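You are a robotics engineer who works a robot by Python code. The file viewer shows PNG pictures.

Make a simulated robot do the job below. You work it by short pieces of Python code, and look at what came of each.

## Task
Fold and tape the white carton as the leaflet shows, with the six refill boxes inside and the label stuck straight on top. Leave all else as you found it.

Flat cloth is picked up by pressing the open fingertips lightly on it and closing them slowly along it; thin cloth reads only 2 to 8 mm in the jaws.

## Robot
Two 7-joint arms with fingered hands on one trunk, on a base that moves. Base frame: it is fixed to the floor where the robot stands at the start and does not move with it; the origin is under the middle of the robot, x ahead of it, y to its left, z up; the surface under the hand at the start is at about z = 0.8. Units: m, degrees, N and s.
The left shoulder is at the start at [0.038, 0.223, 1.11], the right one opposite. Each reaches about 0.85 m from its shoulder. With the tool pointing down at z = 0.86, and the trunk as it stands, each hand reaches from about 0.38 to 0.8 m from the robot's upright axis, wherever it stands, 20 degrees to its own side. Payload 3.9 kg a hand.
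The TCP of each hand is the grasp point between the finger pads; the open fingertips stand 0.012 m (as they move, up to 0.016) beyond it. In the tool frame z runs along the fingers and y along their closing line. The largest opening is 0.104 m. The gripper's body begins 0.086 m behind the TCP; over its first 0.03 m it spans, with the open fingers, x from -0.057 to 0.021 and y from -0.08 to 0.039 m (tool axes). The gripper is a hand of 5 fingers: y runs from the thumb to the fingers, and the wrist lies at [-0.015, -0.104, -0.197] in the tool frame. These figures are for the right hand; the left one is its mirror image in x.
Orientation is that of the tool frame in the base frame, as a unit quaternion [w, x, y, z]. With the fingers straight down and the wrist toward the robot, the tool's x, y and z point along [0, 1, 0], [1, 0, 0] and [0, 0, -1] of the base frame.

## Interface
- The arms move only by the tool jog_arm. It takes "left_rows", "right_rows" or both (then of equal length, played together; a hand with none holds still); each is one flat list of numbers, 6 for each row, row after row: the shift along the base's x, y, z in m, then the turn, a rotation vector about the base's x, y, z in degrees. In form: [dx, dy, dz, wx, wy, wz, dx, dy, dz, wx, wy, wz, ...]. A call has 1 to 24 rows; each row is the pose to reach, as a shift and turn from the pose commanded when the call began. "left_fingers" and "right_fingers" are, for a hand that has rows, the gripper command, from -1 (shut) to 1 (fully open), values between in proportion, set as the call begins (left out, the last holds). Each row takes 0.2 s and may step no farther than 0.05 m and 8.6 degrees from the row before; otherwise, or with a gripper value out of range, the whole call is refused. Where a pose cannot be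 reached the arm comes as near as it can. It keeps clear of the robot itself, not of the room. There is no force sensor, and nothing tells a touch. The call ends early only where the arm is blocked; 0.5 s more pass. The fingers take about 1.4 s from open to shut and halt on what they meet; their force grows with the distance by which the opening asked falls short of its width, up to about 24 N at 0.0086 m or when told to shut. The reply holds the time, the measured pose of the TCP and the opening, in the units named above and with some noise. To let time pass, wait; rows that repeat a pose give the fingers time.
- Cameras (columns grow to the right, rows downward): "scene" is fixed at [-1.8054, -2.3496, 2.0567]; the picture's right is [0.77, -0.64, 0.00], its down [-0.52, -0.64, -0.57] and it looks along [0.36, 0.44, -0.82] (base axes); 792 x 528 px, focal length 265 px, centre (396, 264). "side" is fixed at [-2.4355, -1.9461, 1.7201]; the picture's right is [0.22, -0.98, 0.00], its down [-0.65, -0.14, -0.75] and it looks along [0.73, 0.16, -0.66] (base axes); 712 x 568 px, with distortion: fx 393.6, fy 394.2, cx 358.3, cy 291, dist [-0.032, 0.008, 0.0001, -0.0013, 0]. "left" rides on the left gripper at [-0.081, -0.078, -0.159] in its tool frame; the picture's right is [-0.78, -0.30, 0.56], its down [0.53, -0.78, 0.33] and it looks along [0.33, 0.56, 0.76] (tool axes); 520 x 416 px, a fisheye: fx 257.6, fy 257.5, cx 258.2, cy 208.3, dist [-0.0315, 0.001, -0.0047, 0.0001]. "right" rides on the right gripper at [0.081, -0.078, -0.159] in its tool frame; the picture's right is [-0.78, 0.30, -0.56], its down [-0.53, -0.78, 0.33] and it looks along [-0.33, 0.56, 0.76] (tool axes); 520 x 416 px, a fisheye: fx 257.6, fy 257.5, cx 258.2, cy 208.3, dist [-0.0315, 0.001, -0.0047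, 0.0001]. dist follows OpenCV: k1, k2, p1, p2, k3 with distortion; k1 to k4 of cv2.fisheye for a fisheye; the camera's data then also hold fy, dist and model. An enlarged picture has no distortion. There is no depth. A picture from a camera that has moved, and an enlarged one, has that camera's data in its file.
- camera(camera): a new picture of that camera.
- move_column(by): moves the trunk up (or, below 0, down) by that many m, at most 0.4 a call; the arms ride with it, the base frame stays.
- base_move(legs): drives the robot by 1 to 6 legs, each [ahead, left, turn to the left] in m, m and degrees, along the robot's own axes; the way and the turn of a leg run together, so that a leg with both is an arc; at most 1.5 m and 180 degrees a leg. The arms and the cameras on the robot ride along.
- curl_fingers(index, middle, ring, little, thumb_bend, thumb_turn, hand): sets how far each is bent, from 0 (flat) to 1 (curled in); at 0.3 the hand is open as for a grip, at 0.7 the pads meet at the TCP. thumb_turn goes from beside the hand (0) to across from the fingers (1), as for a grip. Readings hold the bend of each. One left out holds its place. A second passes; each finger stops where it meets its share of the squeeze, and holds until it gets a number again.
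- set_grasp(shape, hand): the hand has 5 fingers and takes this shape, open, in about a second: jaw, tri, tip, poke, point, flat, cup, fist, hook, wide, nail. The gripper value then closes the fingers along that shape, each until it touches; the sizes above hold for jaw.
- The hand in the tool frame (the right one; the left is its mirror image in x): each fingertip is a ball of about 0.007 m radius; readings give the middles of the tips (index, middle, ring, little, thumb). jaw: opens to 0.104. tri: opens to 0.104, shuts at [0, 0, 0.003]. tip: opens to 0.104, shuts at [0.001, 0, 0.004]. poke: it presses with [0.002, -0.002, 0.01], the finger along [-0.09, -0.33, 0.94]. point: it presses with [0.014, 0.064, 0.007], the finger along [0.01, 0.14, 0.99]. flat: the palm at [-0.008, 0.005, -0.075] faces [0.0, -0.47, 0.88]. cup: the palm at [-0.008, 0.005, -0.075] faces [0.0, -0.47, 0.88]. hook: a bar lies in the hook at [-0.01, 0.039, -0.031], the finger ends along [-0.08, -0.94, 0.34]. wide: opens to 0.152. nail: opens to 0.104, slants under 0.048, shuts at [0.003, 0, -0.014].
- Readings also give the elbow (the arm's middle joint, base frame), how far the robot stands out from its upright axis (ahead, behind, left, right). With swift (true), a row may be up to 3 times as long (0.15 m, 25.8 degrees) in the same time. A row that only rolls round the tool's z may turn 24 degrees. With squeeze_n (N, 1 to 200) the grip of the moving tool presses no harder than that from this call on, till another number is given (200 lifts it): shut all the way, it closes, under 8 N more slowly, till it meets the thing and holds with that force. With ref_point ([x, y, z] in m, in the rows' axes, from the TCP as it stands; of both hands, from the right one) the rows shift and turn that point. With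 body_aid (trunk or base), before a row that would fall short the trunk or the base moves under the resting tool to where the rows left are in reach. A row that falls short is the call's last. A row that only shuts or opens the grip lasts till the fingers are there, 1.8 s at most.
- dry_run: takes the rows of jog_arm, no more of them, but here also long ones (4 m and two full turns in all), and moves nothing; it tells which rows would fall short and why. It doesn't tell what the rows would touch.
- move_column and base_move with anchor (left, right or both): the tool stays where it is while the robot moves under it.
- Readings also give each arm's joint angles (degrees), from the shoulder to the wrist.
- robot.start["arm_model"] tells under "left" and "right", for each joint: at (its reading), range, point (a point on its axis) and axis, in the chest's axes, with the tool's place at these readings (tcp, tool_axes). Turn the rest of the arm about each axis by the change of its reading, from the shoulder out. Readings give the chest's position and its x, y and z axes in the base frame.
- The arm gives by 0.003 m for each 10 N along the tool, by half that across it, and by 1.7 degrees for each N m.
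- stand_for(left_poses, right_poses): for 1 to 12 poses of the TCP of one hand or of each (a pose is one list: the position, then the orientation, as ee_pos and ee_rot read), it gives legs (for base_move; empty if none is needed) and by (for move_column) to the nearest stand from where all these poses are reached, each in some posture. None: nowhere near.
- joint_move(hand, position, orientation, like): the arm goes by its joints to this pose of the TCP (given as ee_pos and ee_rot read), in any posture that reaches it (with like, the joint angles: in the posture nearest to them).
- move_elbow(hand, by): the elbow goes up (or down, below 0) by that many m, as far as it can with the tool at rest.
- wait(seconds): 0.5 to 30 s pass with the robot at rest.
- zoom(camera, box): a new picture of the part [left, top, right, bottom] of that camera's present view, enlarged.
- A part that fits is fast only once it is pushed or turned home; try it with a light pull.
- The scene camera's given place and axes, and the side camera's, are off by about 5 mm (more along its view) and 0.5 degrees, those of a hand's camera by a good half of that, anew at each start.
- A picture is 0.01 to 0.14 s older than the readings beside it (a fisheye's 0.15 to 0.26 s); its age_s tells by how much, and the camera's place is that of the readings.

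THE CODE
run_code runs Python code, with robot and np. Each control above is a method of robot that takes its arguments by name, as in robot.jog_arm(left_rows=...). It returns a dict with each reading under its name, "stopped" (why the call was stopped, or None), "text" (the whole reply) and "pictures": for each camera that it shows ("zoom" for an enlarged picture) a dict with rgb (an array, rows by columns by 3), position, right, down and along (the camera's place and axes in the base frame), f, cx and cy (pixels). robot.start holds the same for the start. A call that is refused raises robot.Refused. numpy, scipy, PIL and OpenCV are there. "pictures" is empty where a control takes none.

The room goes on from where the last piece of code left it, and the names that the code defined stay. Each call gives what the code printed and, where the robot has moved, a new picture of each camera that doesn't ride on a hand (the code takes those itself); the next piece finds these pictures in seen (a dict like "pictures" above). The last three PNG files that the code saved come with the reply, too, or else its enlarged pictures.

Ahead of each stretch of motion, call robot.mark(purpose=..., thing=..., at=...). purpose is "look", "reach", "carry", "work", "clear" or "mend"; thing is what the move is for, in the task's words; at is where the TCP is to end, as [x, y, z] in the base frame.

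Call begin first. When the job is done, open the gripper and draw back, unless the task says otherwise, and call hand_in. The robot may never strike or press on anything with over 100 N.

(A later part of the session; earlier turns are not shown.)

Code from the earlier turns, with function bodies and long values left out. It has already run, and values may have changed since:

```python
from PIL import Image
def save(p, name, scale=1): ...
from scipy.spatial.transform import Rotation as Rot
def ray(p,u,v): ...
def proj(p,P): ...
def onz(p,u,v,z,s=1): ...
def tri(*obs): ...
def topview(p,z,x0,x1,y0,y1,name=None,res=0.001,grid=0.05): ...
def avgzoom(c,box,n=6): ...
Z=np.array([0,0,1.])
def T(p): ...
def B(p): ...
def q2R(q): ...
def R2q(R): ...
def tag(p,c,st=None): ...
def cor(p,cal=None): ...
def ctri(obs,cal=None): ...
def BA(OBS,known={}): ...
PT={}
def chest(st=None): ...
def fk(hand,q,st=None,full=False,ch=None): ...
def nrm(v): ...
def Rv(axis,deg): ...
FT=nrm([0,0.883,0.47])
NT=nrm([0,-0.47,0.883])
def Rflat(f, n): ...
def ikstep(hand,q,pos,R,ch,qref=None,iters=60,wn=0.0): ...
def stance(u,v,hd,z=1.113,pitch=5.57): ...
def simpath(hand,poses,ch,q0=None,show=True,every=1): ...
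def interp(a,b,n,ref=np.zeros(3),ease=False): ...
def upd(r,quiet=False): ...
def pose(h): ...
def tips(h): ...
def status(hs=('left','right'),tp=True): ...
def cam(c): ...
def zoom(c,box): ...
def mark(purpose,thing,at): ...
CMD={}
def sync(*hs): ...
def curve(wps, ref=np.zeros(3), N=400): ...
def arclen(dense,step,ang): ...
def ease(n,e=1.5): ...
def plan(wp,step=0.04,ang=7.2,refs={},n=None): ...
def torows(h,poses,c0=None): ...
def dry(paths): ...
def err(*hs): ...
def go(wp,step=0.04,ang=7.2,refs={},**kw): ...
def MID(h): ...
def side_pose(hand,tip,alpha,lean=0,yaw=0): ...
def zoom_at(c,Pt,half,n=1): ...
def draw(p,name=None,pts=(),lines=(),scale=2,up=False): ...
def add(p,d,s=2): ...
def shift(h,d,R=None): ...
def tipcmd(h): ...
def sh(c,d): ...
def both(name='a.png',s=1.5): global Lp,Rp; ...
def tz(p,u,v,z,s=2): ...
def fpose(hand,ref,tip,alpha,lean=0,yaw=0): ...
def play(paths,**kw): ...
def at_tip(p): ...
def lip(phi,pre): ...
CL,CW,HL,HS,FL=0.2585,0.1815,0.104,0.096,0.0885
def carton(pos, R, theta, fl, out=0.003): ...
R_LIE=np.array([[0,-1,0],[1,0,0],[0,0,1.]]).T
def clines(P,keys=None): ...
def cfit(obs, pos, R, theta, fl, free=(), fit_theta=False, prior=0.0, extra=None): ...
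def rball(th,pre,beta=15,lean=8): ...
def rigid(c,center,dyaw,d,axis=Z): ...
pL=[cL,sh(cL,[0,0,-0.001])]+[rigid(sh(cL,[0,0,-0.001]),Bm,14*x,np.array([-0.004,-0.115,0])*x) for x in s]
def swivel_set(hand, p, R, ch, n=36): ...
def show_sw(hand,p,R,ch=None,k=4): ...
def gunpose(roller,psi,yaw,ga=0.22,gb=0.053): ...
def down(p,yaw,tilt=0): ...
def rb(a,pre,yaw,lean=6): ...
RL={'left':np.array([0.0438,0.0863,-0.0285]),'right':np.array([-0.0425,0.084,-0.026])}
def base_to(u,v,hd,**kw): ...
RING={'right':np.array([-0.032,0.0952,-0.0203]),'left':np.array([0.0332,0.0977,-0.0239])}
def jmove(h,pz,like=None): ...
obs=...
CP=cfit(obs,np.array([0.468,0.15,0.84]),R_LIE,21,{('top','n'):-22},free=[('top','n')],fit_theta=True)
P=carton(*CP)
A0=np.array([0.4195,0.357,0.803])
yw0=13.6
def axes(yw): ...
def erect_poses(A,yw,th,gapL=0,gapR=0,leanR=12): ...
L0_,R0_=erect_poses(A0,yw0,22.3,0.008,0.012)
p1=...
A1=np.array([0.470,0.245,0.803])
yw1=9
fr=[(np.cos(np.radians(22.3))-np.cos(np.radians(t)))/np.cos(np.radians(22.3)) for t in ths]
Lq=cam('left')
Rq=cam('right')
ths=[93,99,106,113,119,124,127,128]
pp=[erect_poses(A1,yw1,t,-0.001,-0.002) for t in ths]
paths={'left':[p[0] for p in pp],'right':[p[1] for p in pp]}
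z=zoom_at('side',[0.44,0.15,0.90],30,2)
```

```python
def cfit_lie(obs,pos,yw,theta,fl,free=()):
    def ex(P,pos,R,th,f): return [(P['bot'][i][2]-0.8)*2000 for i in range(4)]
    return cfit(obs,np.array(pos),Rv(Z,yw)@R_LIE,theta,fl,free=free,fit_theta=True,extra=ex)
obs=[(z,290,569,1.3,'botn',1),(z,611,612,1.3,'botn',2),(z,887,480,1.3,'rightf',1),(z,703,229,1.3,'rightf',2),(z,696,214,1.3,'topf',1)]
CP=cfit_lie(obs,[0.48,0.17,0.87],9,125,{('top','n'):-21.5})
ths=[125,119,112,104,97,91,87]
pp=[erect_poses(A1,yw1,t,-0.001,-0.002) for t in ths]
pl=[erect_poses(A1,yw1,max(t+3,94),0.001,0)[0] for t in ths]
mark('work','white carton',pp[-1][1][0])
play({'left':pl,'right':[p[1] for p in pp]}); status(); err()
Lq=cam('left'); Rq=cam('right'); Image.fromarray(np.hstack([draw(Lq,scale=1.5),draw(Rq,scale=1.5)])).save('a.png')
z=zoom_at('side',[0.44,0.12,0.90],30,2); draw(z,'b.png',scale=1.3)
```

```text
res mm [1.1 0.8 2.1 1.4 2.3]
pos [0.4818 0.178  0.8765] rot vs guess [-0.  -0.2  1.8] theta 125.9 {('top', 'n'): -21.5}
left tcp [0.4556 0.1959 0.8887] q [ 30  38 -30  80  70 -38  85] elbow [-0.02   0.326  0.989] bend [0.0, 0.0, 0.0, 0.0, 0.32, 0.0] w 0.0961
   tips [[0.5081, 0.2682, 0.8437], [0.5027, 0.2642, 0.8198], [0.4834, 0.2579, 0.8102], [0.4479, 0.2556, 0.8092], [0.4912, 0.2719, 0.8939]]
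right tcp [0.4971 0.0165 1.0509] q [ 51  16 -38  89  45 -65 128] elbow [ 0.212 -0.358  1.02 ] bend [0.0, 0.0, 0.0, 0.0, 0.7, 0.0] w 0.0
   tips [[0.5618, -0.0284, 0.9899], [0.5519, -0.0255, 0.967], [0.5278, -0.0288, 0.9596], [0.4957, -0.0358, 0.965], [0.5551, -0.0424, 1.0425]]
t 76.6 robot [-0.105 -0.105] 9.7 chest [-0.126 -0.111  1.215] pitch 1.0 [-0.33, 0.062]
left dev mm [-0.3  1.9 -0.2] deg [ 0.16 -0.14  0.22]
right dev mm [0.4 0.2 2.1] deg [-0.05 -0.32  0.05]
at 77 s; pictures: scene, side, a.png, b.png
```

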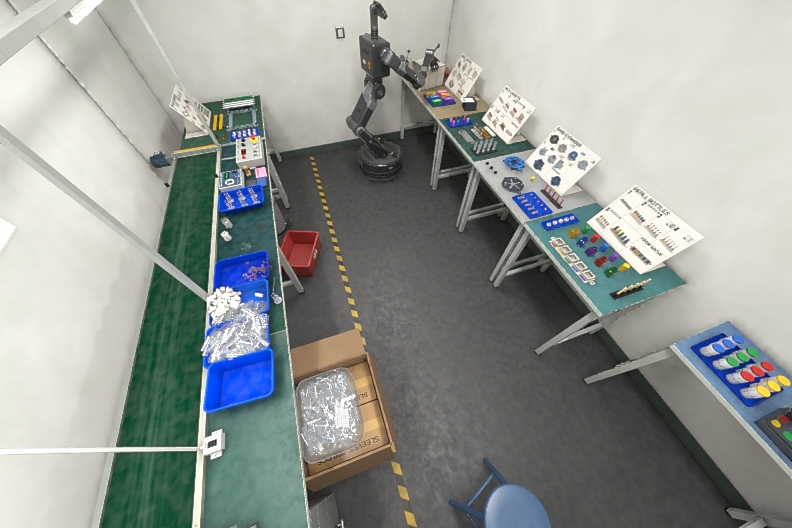

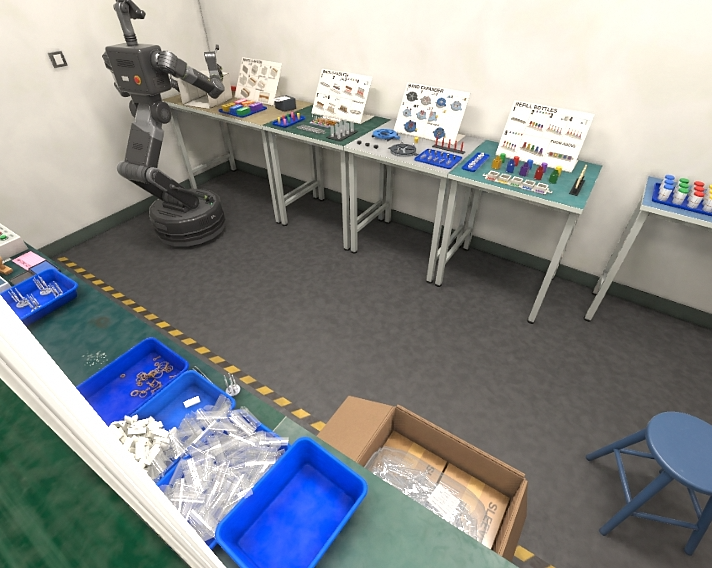

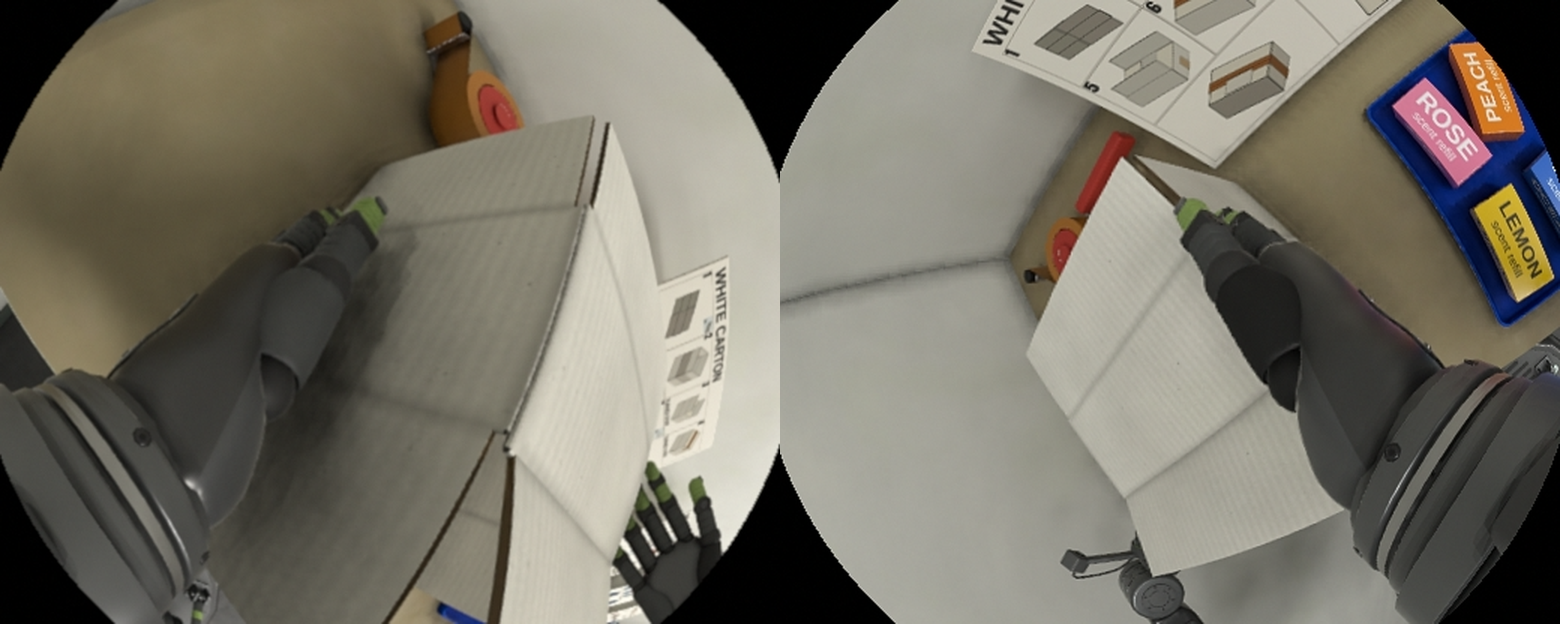

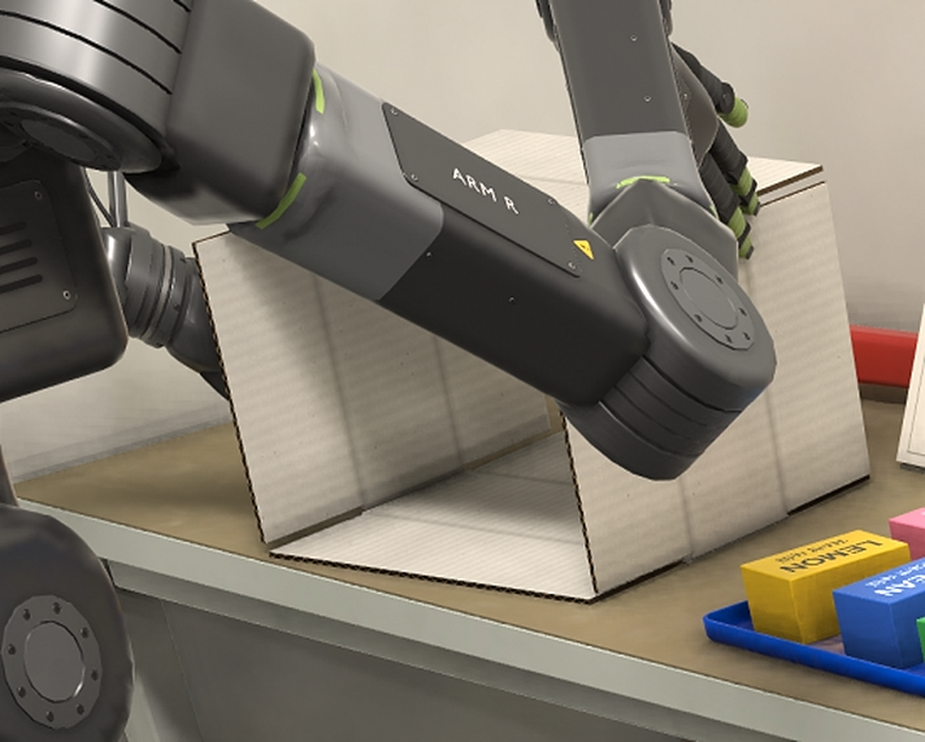

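```python
pp=[erect_poses(A1,yw1,t,-0.001,-0.002) for t in (82,76,70,66)]
play({'right':[p[1] for p in pp]}); status(['right']); err()
z=zoom_at('side',[0.44,0.12,0.90],30,2); draw(z,'b.png',scale=1.3)
```

```text
right tcp [ 0.5073 -0.0433  1.0342] q [ 47  23 -35  91  51 -63 122] elbow [ 0.197 -0.402  1.014] bend [0.0, 0.0, 0.0, 0.0, 0.7, 0.0] w 0.0
   tips [[0.5717, -0.0882, 0.9729], [0.5613, -0.0869, 0.9507], [0.5376, -0.0884, 0.9427], [0.5055, -0.0953, 0.9482], [0.5651, -0.1022, 1.0255]]
t 78.0 robot [-0.105 -0.105] 9.7 chest [-0.126 -0.112  1.215] pitch 1.0 [-0.33, 0.062]
left dev mm [ 0.1 -0.2  0.4] deg [ 0.08 -0.15  0.  ]
right dev mm [1.1 0.1 1.7] deg [ 0.07 -0.13 -0.08]
at 78 s; pictures: scene, side, b.png
```

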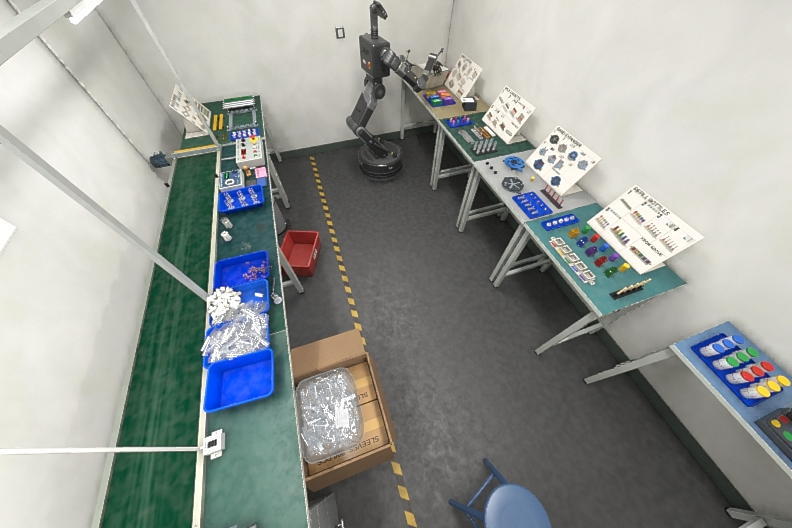

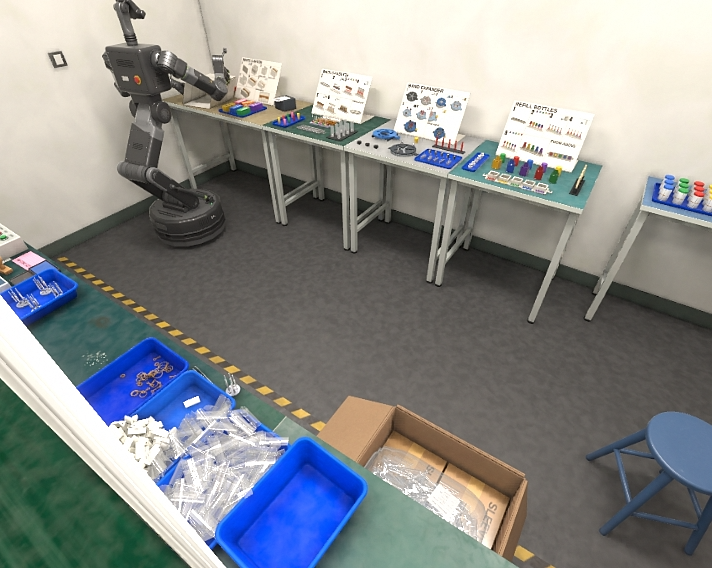

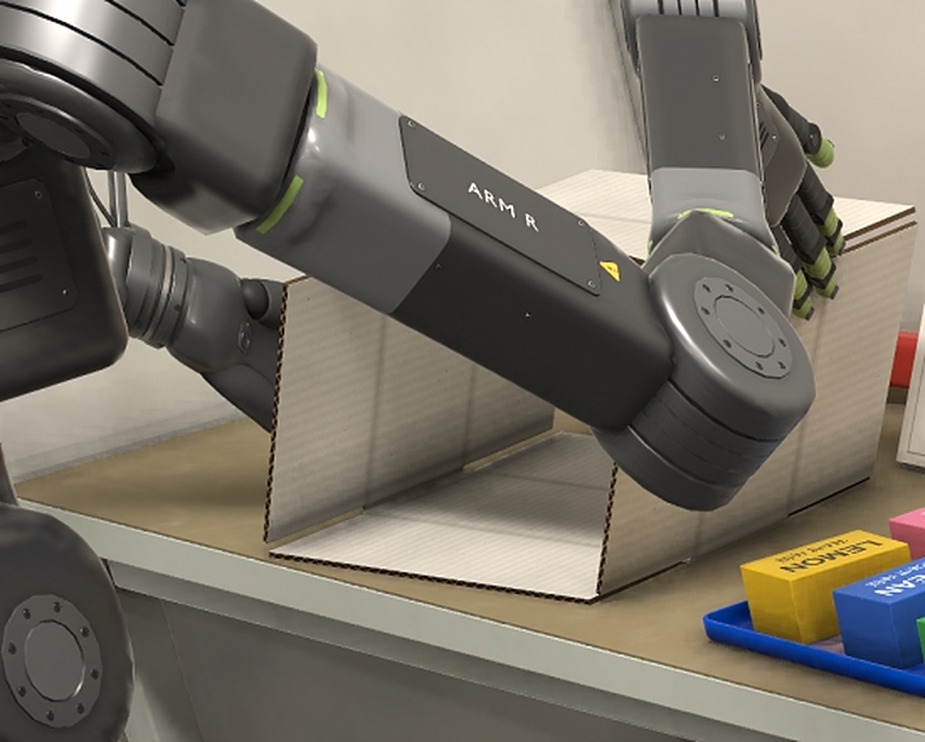

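```python
pp=[erect_poses(A1,yw1,t,-0.001,-0.002) for t in (61,55,49,46)]
play({'right':[p[1] for p in pp]}); status(['right']); err()
z=zoom_at('side',[0.44,0.12,0.90],30,2); draw(z,'b.png',scale=1.3)
Lq=zoom_at('left',[0.52,-0.12,0.92],50); draw(Lq,'a.png',scale=1.2)
```

```text
right tcp [ 0.5135 -0.0968  0.9982] q [ 42  29 -32  89  57 -58 114] elbow [ 0.175 -0.437  1.007] bend [0.0, 0.0, 0.0, 0.0, 0.7, 0.0] w 0.0
   tips [[0.5779, -0.1417, 0.9369], [0.5675, -0.1404, 0.9147], [0.5438, -0.1419, 0.9067], [0.5117, -0.1489, 0.9122], [0.5713, -0.1558, 0.9895]]
t 79.1 robot [-0.105 -0.105] 9.7 chest [-0.128 -0.112  1.216] pitch 1.0 [-0.33, 0.062]
left dev mm [ 0.1 -0.3  0.5] deg [ 0.08 -0.15  0.  ]
right dev mm [-0.9 -1.8  0.9] deg [ 0.07 -0.13 -0.08]
at 79 s; pictures: scene, side, b.png, a.png
```

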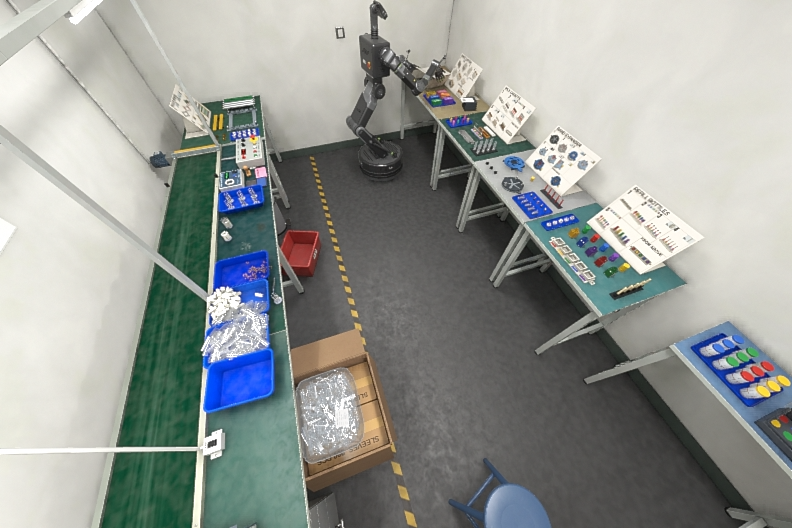

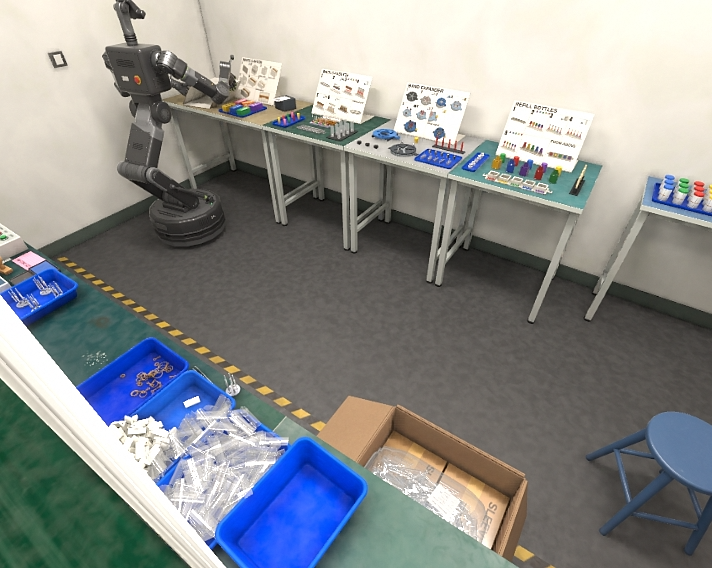

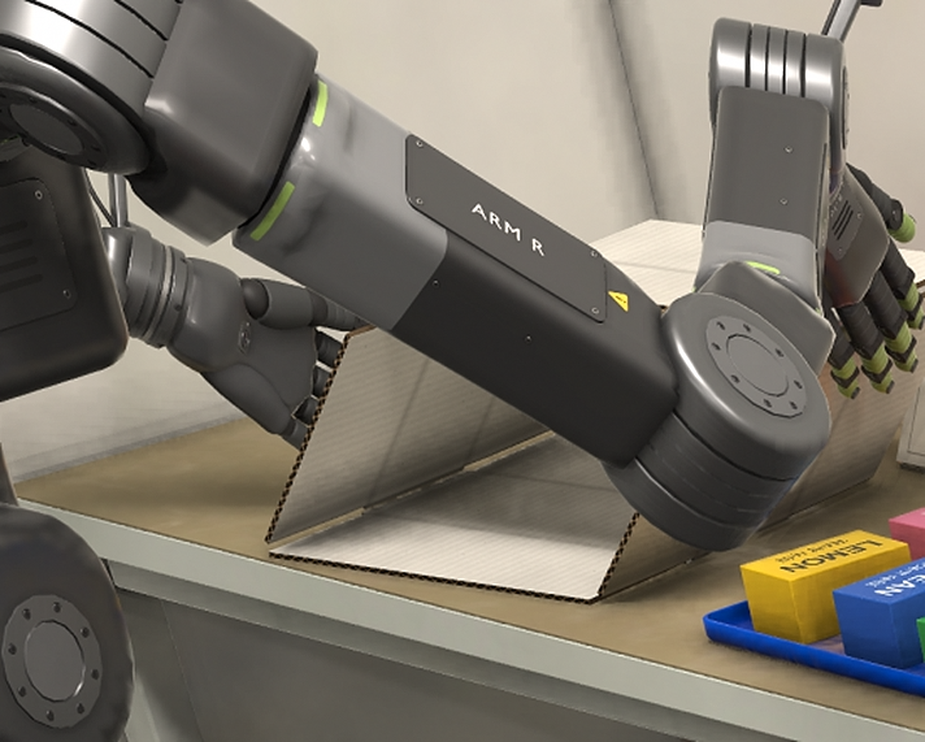

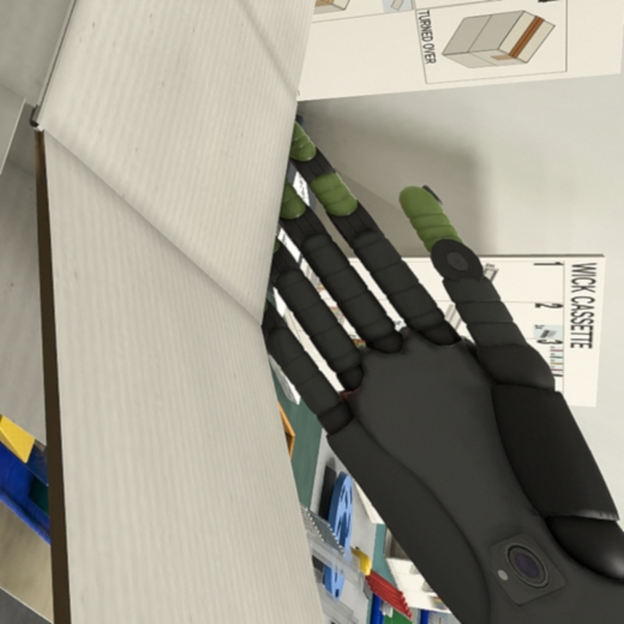

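```python
zq=zoom_at('scene',[0.5,0.03,0.87],20,4); draw(zq,'a.png',scale=1.2)
obs=[(z,270,556,1.3,'botn',1),(z,594,603,1.3,'botn',2),(z,346,336,1.3,'leftn',1),(z,655,220,1.3,'topf',2),(z,266,541,1.3,'leftn',2)]
CP=cfit_lie(obs,[0.49,0.06,0.87],9,50,{('top','n'):-21.5})
P=carton(*CP); print(P['top'].round(3),P['bot'].round(3)); e1,e2=axes(9)
print((tips('right')-P['top'][0])@e1)
```

```text
res mm [0.9 2.7 3.  2.4 1.5]
pos [0.4999 0.0581 0.8715] rot vs guess [ 0.  -0.2  1.1] theta 48.9 {('top', 'n'): -21.5}
[[ 0.482 -0.137  0.943]
 [ 0.436  0.117  0.943]
 [ 0.539  0.136  0.943]
 [ 0.584 -0.119  0.943]] [[ 0.416  0.235  0.8  ]
 [ 0.461 -0.02   0.8  ]
 [ 0.563 -0.001  0.8  ]
 [ 0.518  0.253  0.8  ]]
[0.0197 0.0168 0.0146 0.0164 0.0326]
at 79 s; pictures: a.png
```

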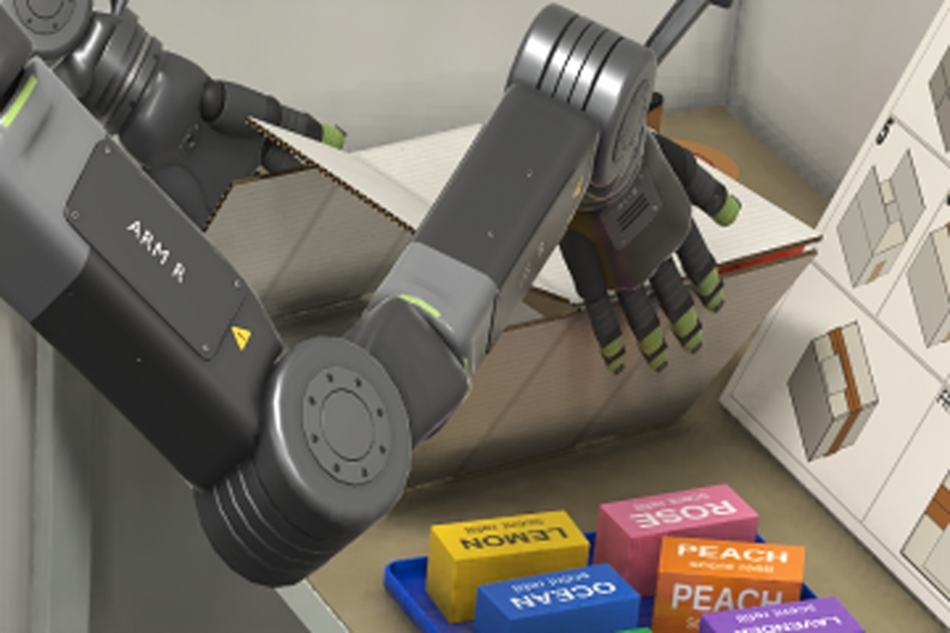

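```python
ths=[50,58,68,79,90,100,109,116]
pp=[erect_poses(A1,yw1,t,-0.001,-0.002) for t in ths]
Ls=[erect_poses(A1,yw1,max(t,94),-0.001,0)[0] for t in ths]; Rs=[p[1] for p in pp]
mark('work','white carton',erect_poses(A1,yw1,165)[1][0])
play({'left':Ls,'right':Rs})
e1,e2=axes(yw1)
cl_=CMD['left']
outL=fpose('left',RL['left'],A1-0.17*e2-0.075*e1+[0,0,0.035],28,12,yw1-6)
pL=plan({'left':[sh(cl_,-0.012*e1-0.012*e2+[0,0,0.008]),outL]},refs=RL)['left']; print(len(pL))
Rs=[erect_poses(A1,yw1,t,0,-0.002)[1] for t in np.linspace(117,126,len(pL))]
simpath('left',pL,chest(),every=3)
play({'left':pL,'right':Rs}); status(); err()
z=zoom_at('side',[0.44,0.15,0.90],30,2); draw(z,'b.png',scale=1.3)
```

```text
Traceback (most recent call last):
  File "code63", line 6, in <module>
    play({'left':Ls,'right':Rs})
    ~~~~^^^^^^^^^^^^^^^^^^^^^^^^
  File "code32", line 6, in play
    r=upd(robot.jog_arm(**args,**kw))
          ~~~~~~~~~~~~~^^^^^^^^^^^^^
Refused: row 7 steps farther than a row can; nothing moved
at 79 s; pictures: scene, side
```

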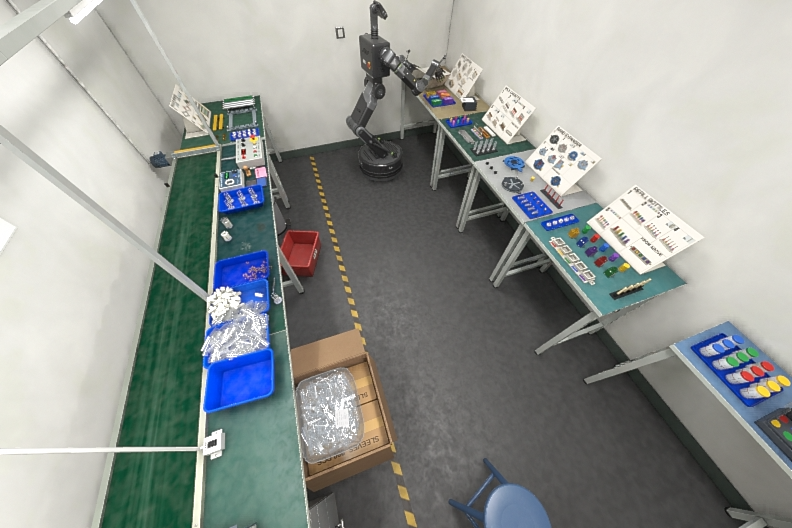

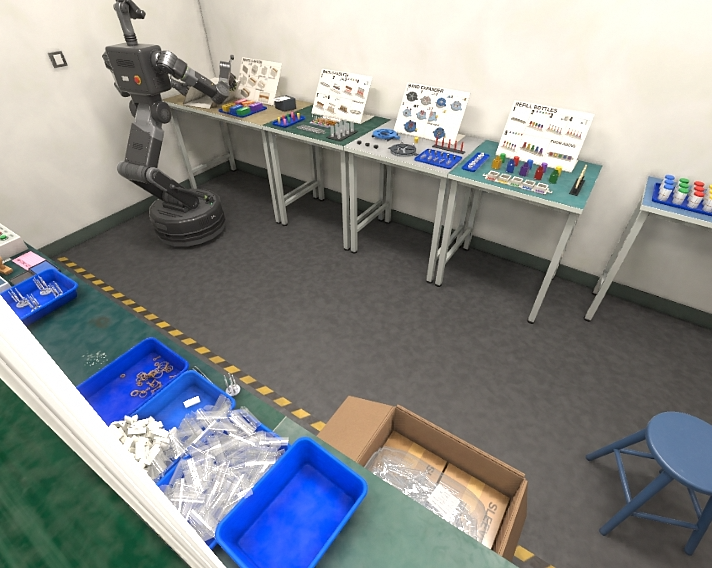

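```python
def subdiv(paths):
    out={h:[] for h in paths}; prev={h:CMD[h] for h in paths}
    for i in range(len(next(iter(paths.values())))):
        k=1
        for h in paths:
            p,R=paths[h][i]; k=max(k,int(np.ceil(np.linalg.norm(p-prev[h][0])/0.0485)),int(np.ceil(np.degrees(Rot.from_matrix(R@prev[h][1].T).magnitude())/8.4)))
        for h in paths: out[h]+=interp(prev[h],paths[h][i],k); prev[h]=paths[h][i]
    return out
_play=play
def play(paths,**kw): return _play(subdiv(paths),**kw)
ths=[50,58,68,79,90,99,107,115,122,127]
pp=[erect_poses(A1,yw1,t,-0.001,-0.002) for t in ths]
Ls=[erect_poses(A1,yw1,max(t,94),-0.001,0)[0] for t in ths]; Rs=[p[1] for p in pp]
mark('work','white carton',erect_poses(A1,yw1,165)[1][0])
play({'left':Ls,'right':Rs})
e1,e2=axes(yw1); cl_=CMD['left']
outL=fpose('left',RL['left'],A1-0.175*e2-0.05*e1+[0,0,0.04],25,20,yw1-4)
pL=plan({'left':[sh(cl_,-0.012*e1-0.015*e2+[0,0,0.004]),sh(cl_,-0.03*e1-0.10*e2+[0,0,0.012]),outL]},refs=RL)['left']; print(len(pL))
Rs=[erect_poses(A1,yw1,t,0,-0.002)[1] for t in np.linspace(127.5,130,len(pL))]
simpath('left',pL,chest(),every=3)
play({'left':pL,'right':Rs}); status(); err()
z=zoom_at('side',[0.44,0.15,0.90],30,2); draw(z,'b.png',scale=1.3)
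```

```text
8
0 [ 25  31 -10  60 114 -53  53] err 0.000 elbow [-0.023  0.302  0.965] wrist [0.259 0.401 0.915]
3 [  1  40   0  85 118 -49  57] err 0.000 elbow [-0.142  0.324  0.962] wrist [0.149 0.404 0.928]
6 [-18  39   8 106 110 -36  47] err 0.000 elbow [-0.224  0.31   0.969] wrist [0.075 0.355 0.945]
7 [-19  39   9 107 109 -35  45] err 0.000 elbow [-0.23   0.307  0.968] wrist [0.069 0.349 0.946]
left tcp [0.2534 0.2227 0.9278] q [-19  38   9 107 109 -35  45] elbow [-0.233  0.305  0.967] bend [0.0, 0.0, 0.0, 0.01, 0.7, 0.0] w 0.0961
   tips [[0.3194, 0.2849, 0.8856], [0.3218, 0.2774, 0.8634], [0.3039, 0.2695, 0.8486], [0.2712, 0.2629, 0.8388], [0.2894, 0.2994, 0.9303]]
right tcp [0.4791 0.1262 1.0186] q [ 52   2 -45  77  33 -59 133] elbow [ 0.207 -0.272  1.022] bend [0.0, 0.0, 0.0, 0.0, 0.7, 0.0] w 0.0
   tips [[0.5439, 0.0811, 0.958], [0.5332, 0.0836, 0.9346], [0.5109, 0.0798, 0.9293], [0.4784, 0.0755, 0.9351], [0.5371, 0.0674, 1.0106]]
t 84.7 robot [-0.105 -0.105] 9.7 chest [-0.129 -0.11   1.215] pitch 0.9 [-0.33, 0.062]
left dev mm [-1.  -2.   0.1] deg [ 0.11 -0.25  0.12]
right dev mm [-0.2 -0.1  0.5] deg [-0.4  -0.35  0.1 ]
at 85 s; pictures: scene, side, b.png
```

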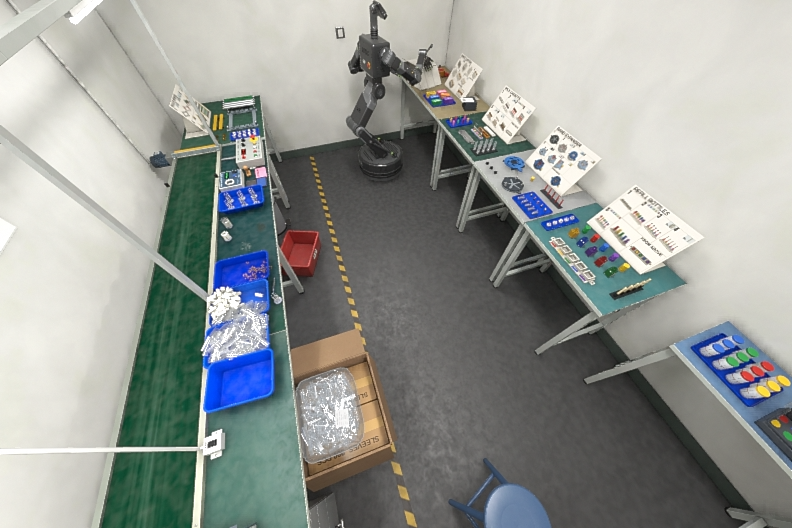

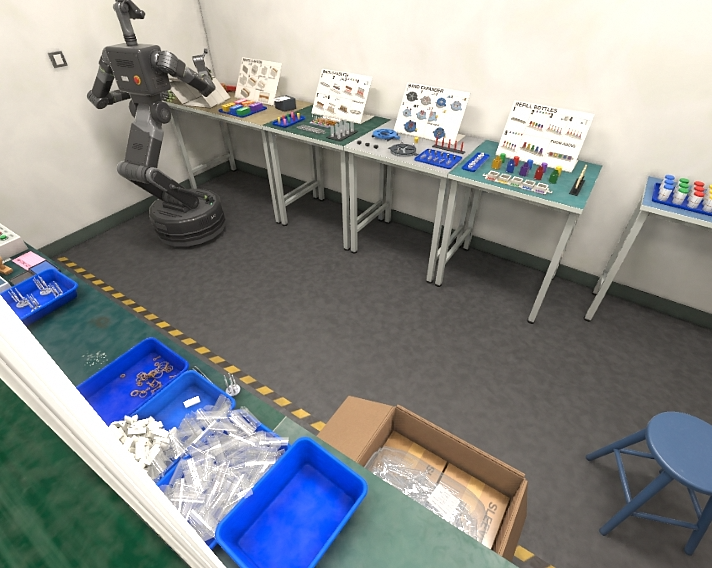

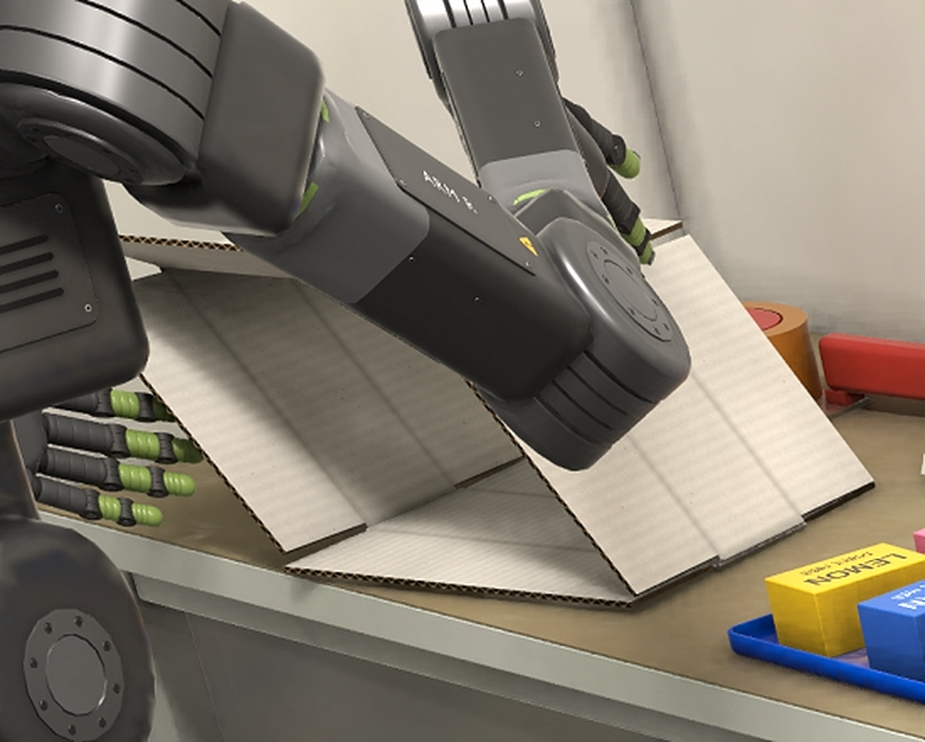

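```python
Rs=[erect_poses(A1,yw1,t,0,-0.002)[1] for t in (132,137,144,151,157,162,165)]
cl_=CMD['left']; pL=[sh(cl_,-e2*0.025*min(1,(i+1)/2)) for i in range(len(Rs))]
play({'left':pL,'right':Rs}); status(['right']); err()
z=zoom_at('side',[0.44,0.15,0.88],30,2); draw(z,'b.png',scale=1.3)
```

```text
STOPPED: stopped in row 7 (right hand): the arm was blocked; the commanded pose is now the measured one
NOTE ['stopped in row 7 (right hand): the arm was blocked; the commanded pose is now the measured one']
right tcp [0.4842 0.1721 0.9672] q [ 61  -2 -64  63  30 -51 143] elbow [ 0.226 -0.247  1.061] bend [0.0, 0.0, 0.0, 0.0, 0.7, 0.0] w 0.0
   tips [[0.5542, 0.1175, 0.9219], [0.5458, 0.116, 0.8976], [0.5203, 0.1066, 0.8868], [0.4902, 0.099, 0.89], [0.542, 0.113, 0.9752]]
t 86.8 robot [-0.105 -0.105] 9.7 chest [-0.128 -0.107  1.215] pitch 0.9 [-0.33, 0.061]
left dev mm [-0.4  5.9 -3. ] deg [0.35 0.28 1.1 ]
right dev mm [13.6 -8.8 26.3] deg [-10.24  -6.09  -0.09]
at 87 s; pictures: scene, side, b.png
```

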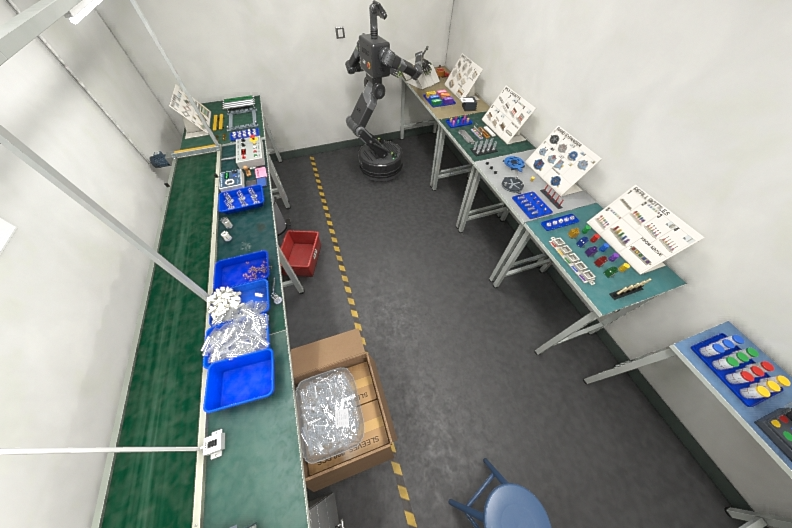

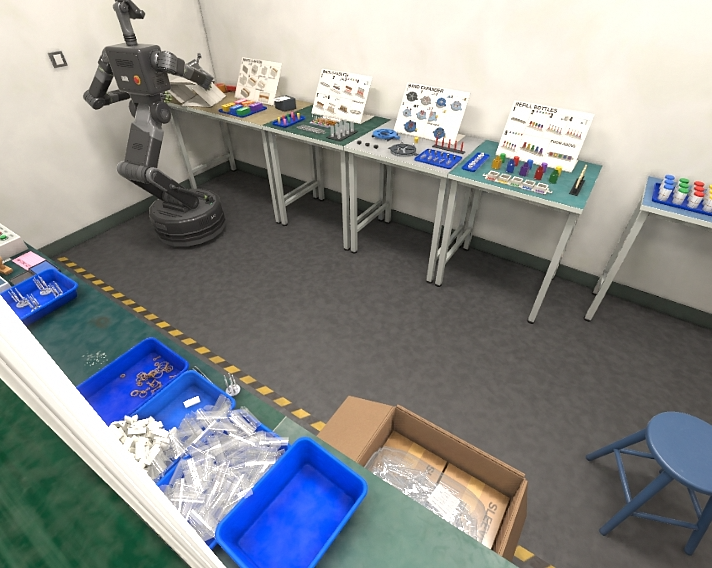

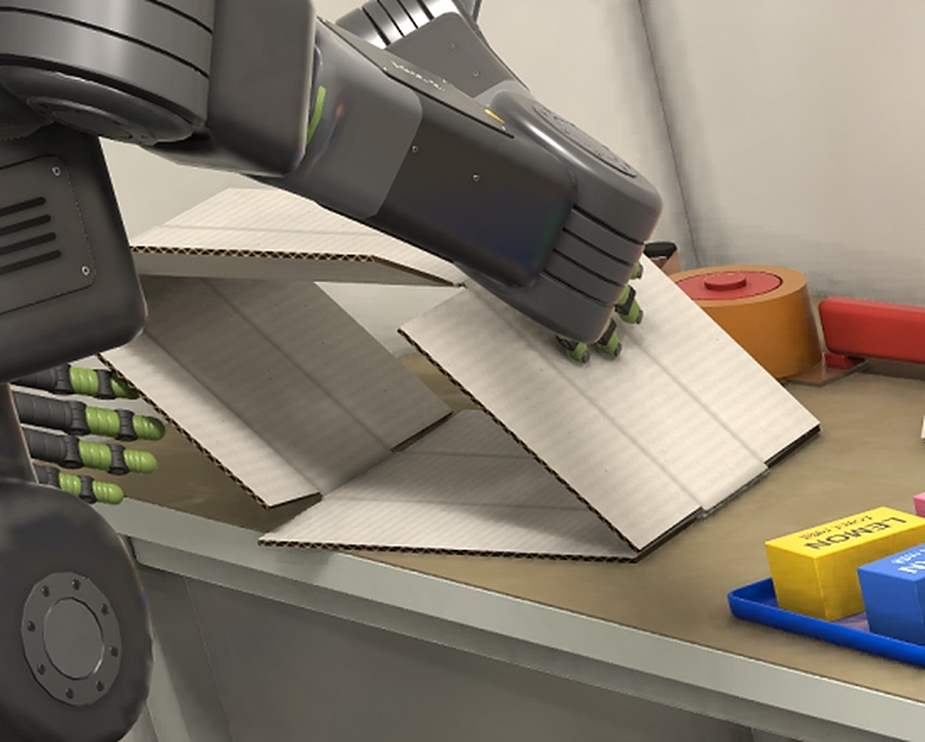

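```python
sync()
obs=[(z,260,541,1.3,'botn',1),(z,637,562,1.3,'botn',2),(z,820,427,1.3,'rightf',1),(z,399,328,1.3,'rightn',2),(z,372,258,1.3,'topn',1),(z,228,189,1.3,'topf',2),(z,266,506,1.3,'leftn',2)]
CP=cfit_lie(obs,[0.46,0.2,0.87],18,135,{('top','n'):-21.5},free=[('left','n'),('top','n')])
P=carton(*CP); print(P['top'].round(3),P['bot'].round(3),P['leftn'].round(3)); print(tips('left'))
```

```text
res mm [0.8 0.8 1.5 1.7 0.1 1.4 2. ]
pos [0.456  0.2168 0.8667] rot vs guess [0.1 0.2 6.1] theta 135.6 {('top', 'n'): np.float64(-22.2), ('left', 'n'): np.float64(14.4)}
[[0.435 0.137 0.933]
 [0.329 0.373 0.934]
 [0.424 0.415 0.934]
 [0.53  0.179 0.933]] [[0.382 0.254 0.801]
 [0.488 0.018 0.8  ]
 [0.583 0.061 0.8  ]
 [0.477 0.297 0.8  ]] [[0.333 0.374 0.927]
 [0.261 0.325 0.943]
 [0.312 0.21  0.819]
 [0.384 0.26  0.804]]
[[0.2941 0.2886 0.883 ]
 [0.2962 0.2828 0.8599]
 [0.2783 0.2747 0.8453]
 [0.2456 0.2676 0.8357]
 [0.2634 0.3034 0.926 ]]
at 87 s; pictures: none, as the robot has not moved
```

```python
yw=24.1; e1,e2=axes(yw); Bm=np.array([0.5355,0.0395,0.803]); Am=np.array([0.4295,0.2755,0.803])
rel=tips('right')[2]-Bm; r0=np.hypot(rel@e1,rel[2]); a0=np.degrees(np.arctan2(rel[2],rel@e1)); w0=rel@e2; print(r0,a0,w0)
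R_now=pose('right')[1]; R_mid=fpose('right',RING['right'],[0,0,0],40,8,yw+4)[1]
def slerp(Ra,Rb,s): return Rot.from_rotvec(Rot.from_matrix(Rb@Ra.T).as_rotvec()*s).as_matrix()@Ra
seq=[]
for s in ease(7)[0]:
    a=np.radians(a0+(84-a0)*s); R=slerp(R_now,R_mid,s); seq.append((Bm+w0*e2+r0*(np.cos(a)*e1+np.sin(a)*Z)-R@RING['right'],R))
MIDT={'right':np.array([-0.0104,0.1045,-0.0184]),'left':np.array([0.0103,0.1052,-0.0192])}
def sq_pose(h,c,yw,alpha,gap,toe=7):
    # flat hand on an end wall of the carton whose middle is c; alpha turns about the long axis
    e1,e2=axes(yw); sg=1 if h=='right' else -1
    R0=Rv(Z,sg*toe)@side_pose(h,[0,0,0],0,0,yw)[1]; Rr=Rv(-e1,alpha)
    p=np.array(c)+sg*e1*(CL/2+0.003+0.0065+gap)+Rr@(0.008*e2); R=Rr@R0
    return p-R@MIDT[h],R
c0=(Am+Bm)/2+Z*CW/2
pre=sq_pose('right',c0,yw,5,0.06); print((pre[1]@FT),(pre[1]@NT))
mark('work','white carton',pre[0])
play({'right':seq,'left':[sh(CMD['left'],-0.012*e1*min(1,(i+1)/3)-0.005*e2) for i in range(7)]})
pth=plan({'right':[pre]},refs=MIDT); simpath('right',pth['right'],chest(),every=3)
play(pth); status(); err()
z=zoom_at('side',[0.44,0.12,0.90],30,2); draw(z,'b.png',scale=1.3)
Lq=cam('left'); Rq=cam('right'); Image.fromarray(np.hstack([draw(Lq,scale=1.5),draw(Rq,scale=1.5)])).save('a.png')
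```

```text
0.10756581137320886 128.86116659043765 0.013532144133328277
[ 0.8528  0.515  -0.0865] [-0.5161  0.8565  0.0106]
0 [ 58  20 -61  73  70 -35 100] err 0.000 elbow [ 0.229 -0.371  1.055] wrist [ 0.421 -0.137  1.069]
3 [ 49  26 -65  78  72 -12  83] err 0.000 elbow [ 0.195 -0.414  1.021] wrist [ 0.385 -0.181  0.984]
6 [ 58  29 -94  71  72  23  89] err 0.000 elbow [ 0.215 -0.425  1.056] wrist [ 0.372 -0.21   0.911]
left tcp [0.2191 0.232  0.9261] q [-26  36  15 110 112 -37  41] elbow [-0.265  0.289  0.974] bend [0.01, 0.0, 0.0, 0.01, 0.7, 0.0] w 0.0
   tips [[0.2848, 0.2913, 0.8866], [0.2869, 0.2874, 0.8618], [0.269, 0.2796, 0.847], [0.2363, 0.2728, 0.8373], [0.254, 0.3073, 0.9266]]
right tcp [ 0.464  -0.0088  0.9069] q [ 28  14 -31  68 113 -28   6] elbow [ 0.12  -0.366  0.937] bend [0.0, 0.0, 0.0, 0.0, 0.7, 0.0] w 0.0
   tips [[0.5626, -0.0224, 0.9065], [0.5692, -0.0169, 0.8837], [0.558, -0.0224, 0.8614], [0.5355, -0.0382, 0.8426], [0.5284, -0.05, 0.9392]]
t 92.7 robot [-0.105 -0.105] 9.7 chest [-0.129 -0.111  1.217] pitch 0.8 [-0.33, 0.061]
left dev mm [-0.9 -3.6  1.4] deg [ 0.06 -0.37 -0.61]
right dev mm [-2.8 -1.4 -4.4] deg [2.33 2.73 2.7 ]
at 93 s; pictures: scene, side, b.png, a.png
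```

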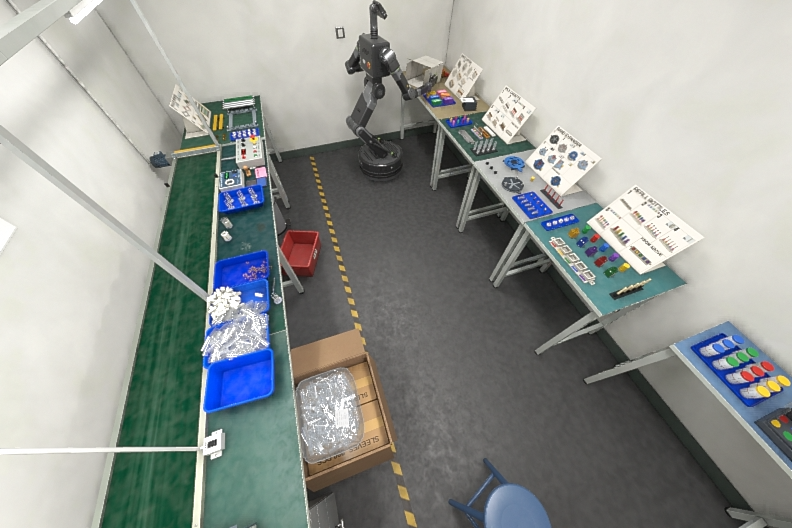

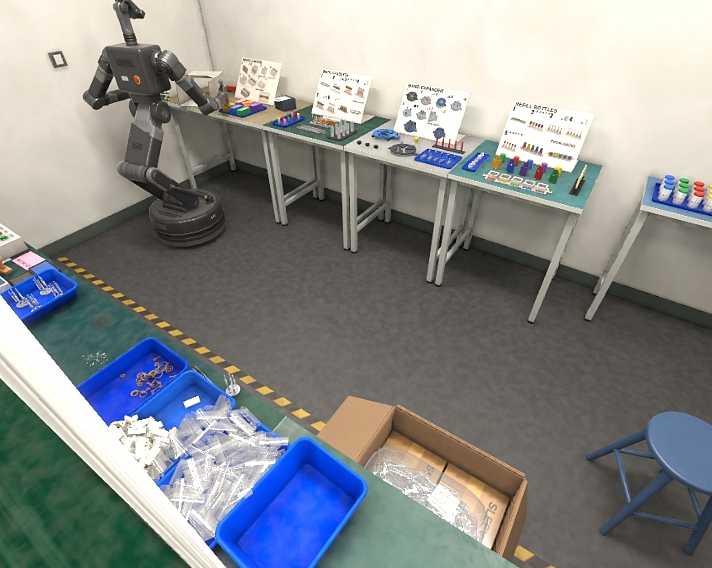

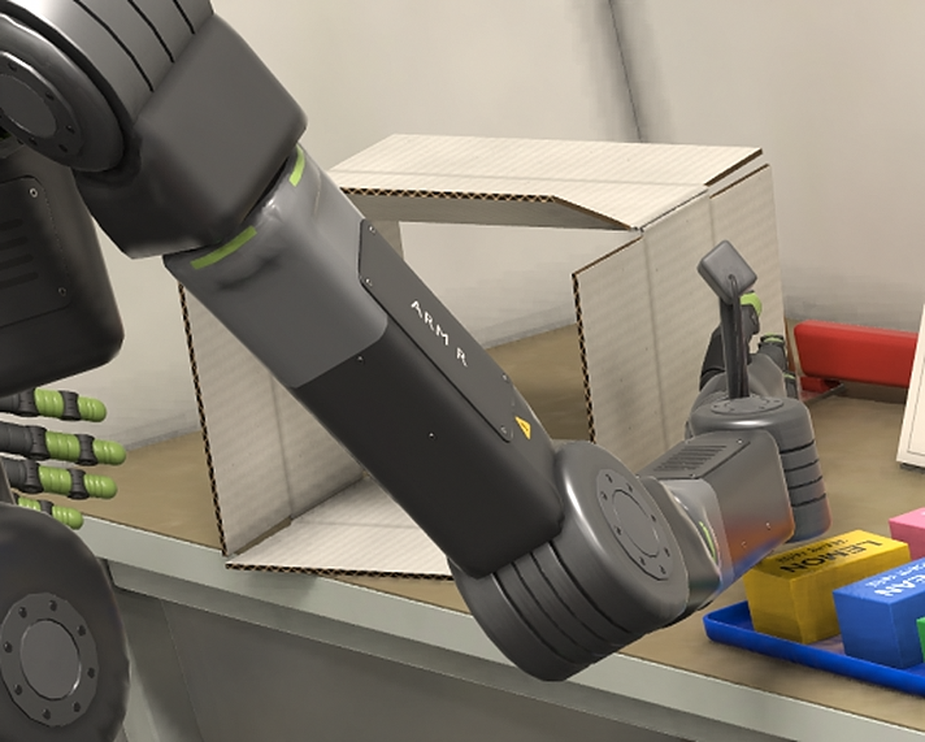

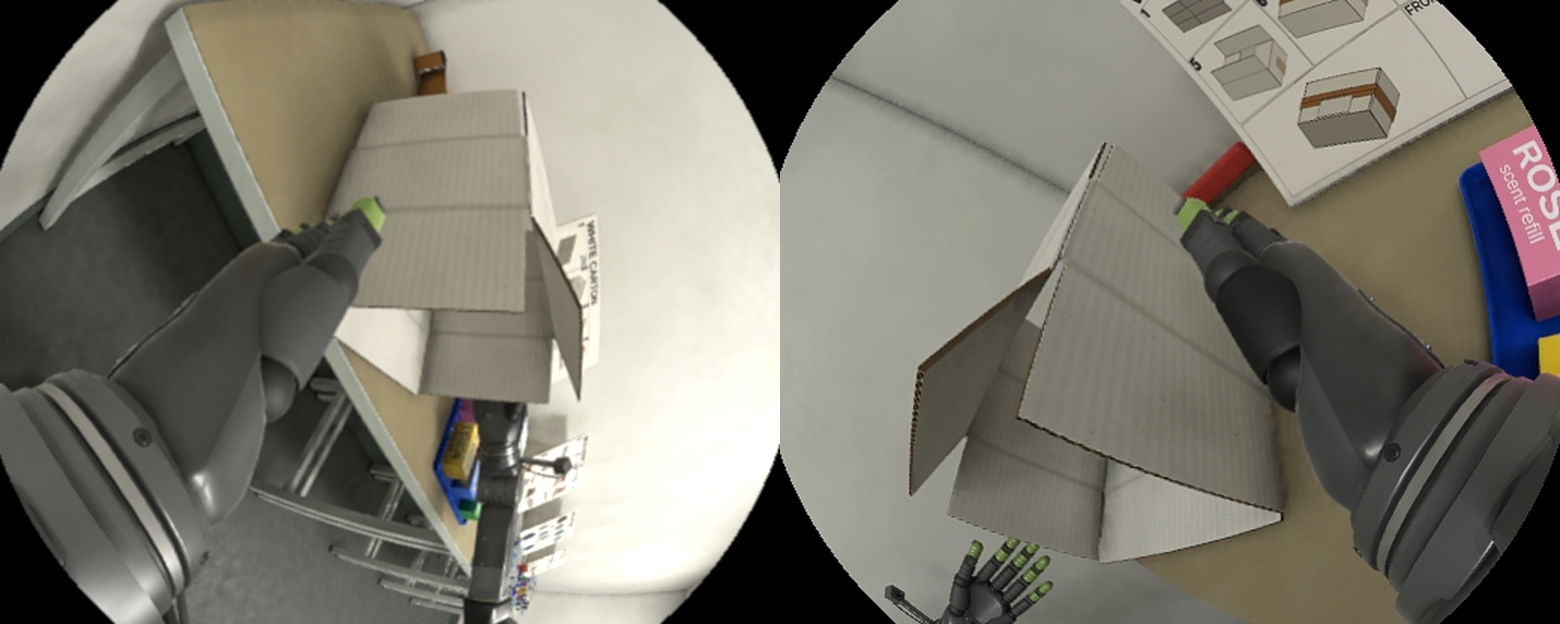

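```python
sync()
obs=[(z,226,567,1.3,'botn',1),(z,762,149,1.3,'topf',1),(z,393,135,1.3,'topf',2),(z,552,196,1.3,'topn',1),(z,575,272,1.3,'rightn',2),(z,771,166,1.3,'rightf',2),
(Rq,1017-780,416,1.5,'rightn',2),(Rq,1281-780,512,1.5,'rightn',1),(Rq,1102-780,563,1.5,'botn',1),(Rq,948-780,513,1.5,'leftn',1),(Rq,1113-780,145,1.5,'rightf',2),(Lq,524,311,1.5,'leftn',1),(Lq,518,90,1.5,'leftf',1),(Lq,373,104,1.5,'leftf',2),(Lq,549,402,1.5,'rightn',2)]
CP=cfit_lie(obs,[0.48,0.16,0.89],24,88,{('top','n'):-22},free=[('left','n'),('top','n'),('right','n')])
P=carton(*CP); print(P['top'].round(3),P['bot'].round(3))
z2=zoom_at('scene',[0.45,-0.25,0.85],16,3); draw(z2,'a.png',[PT[k] for k in PT if k.split('_')[0] in('lemon','rose','ocean','peach','mint','lav')],scale=1.2)
```

```text
res mm [0.4 1.4 1.5 0.7 1.  2.4 0.8 0.4 1.1 1.  1.7 1.  0.6 1.  2.1]
pos [0.4838 0.1509 0.8926] rot vs guess [ 0.1  0.  -0.3] theta 81.3 {('top', 'n'): np.float64(-22.5), ('left', 'n'): np.float64(5.0), ('right', 'n'): np.float64(1.4)}
[[ 0.494 -0.001  0.985]
 [ 0.39   0.236  0.985]
 [ 0.485  0.277  0.985]
 [ 0.589  0.041  0.985]] [[0.379 0.261 0.8  ]
 [0.483 0.024 0.8  ]
 [0.578 0.066 0.8  ]
 [0.474 0.303 0.8  ]]
at 93 s; pictures: a.png
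```

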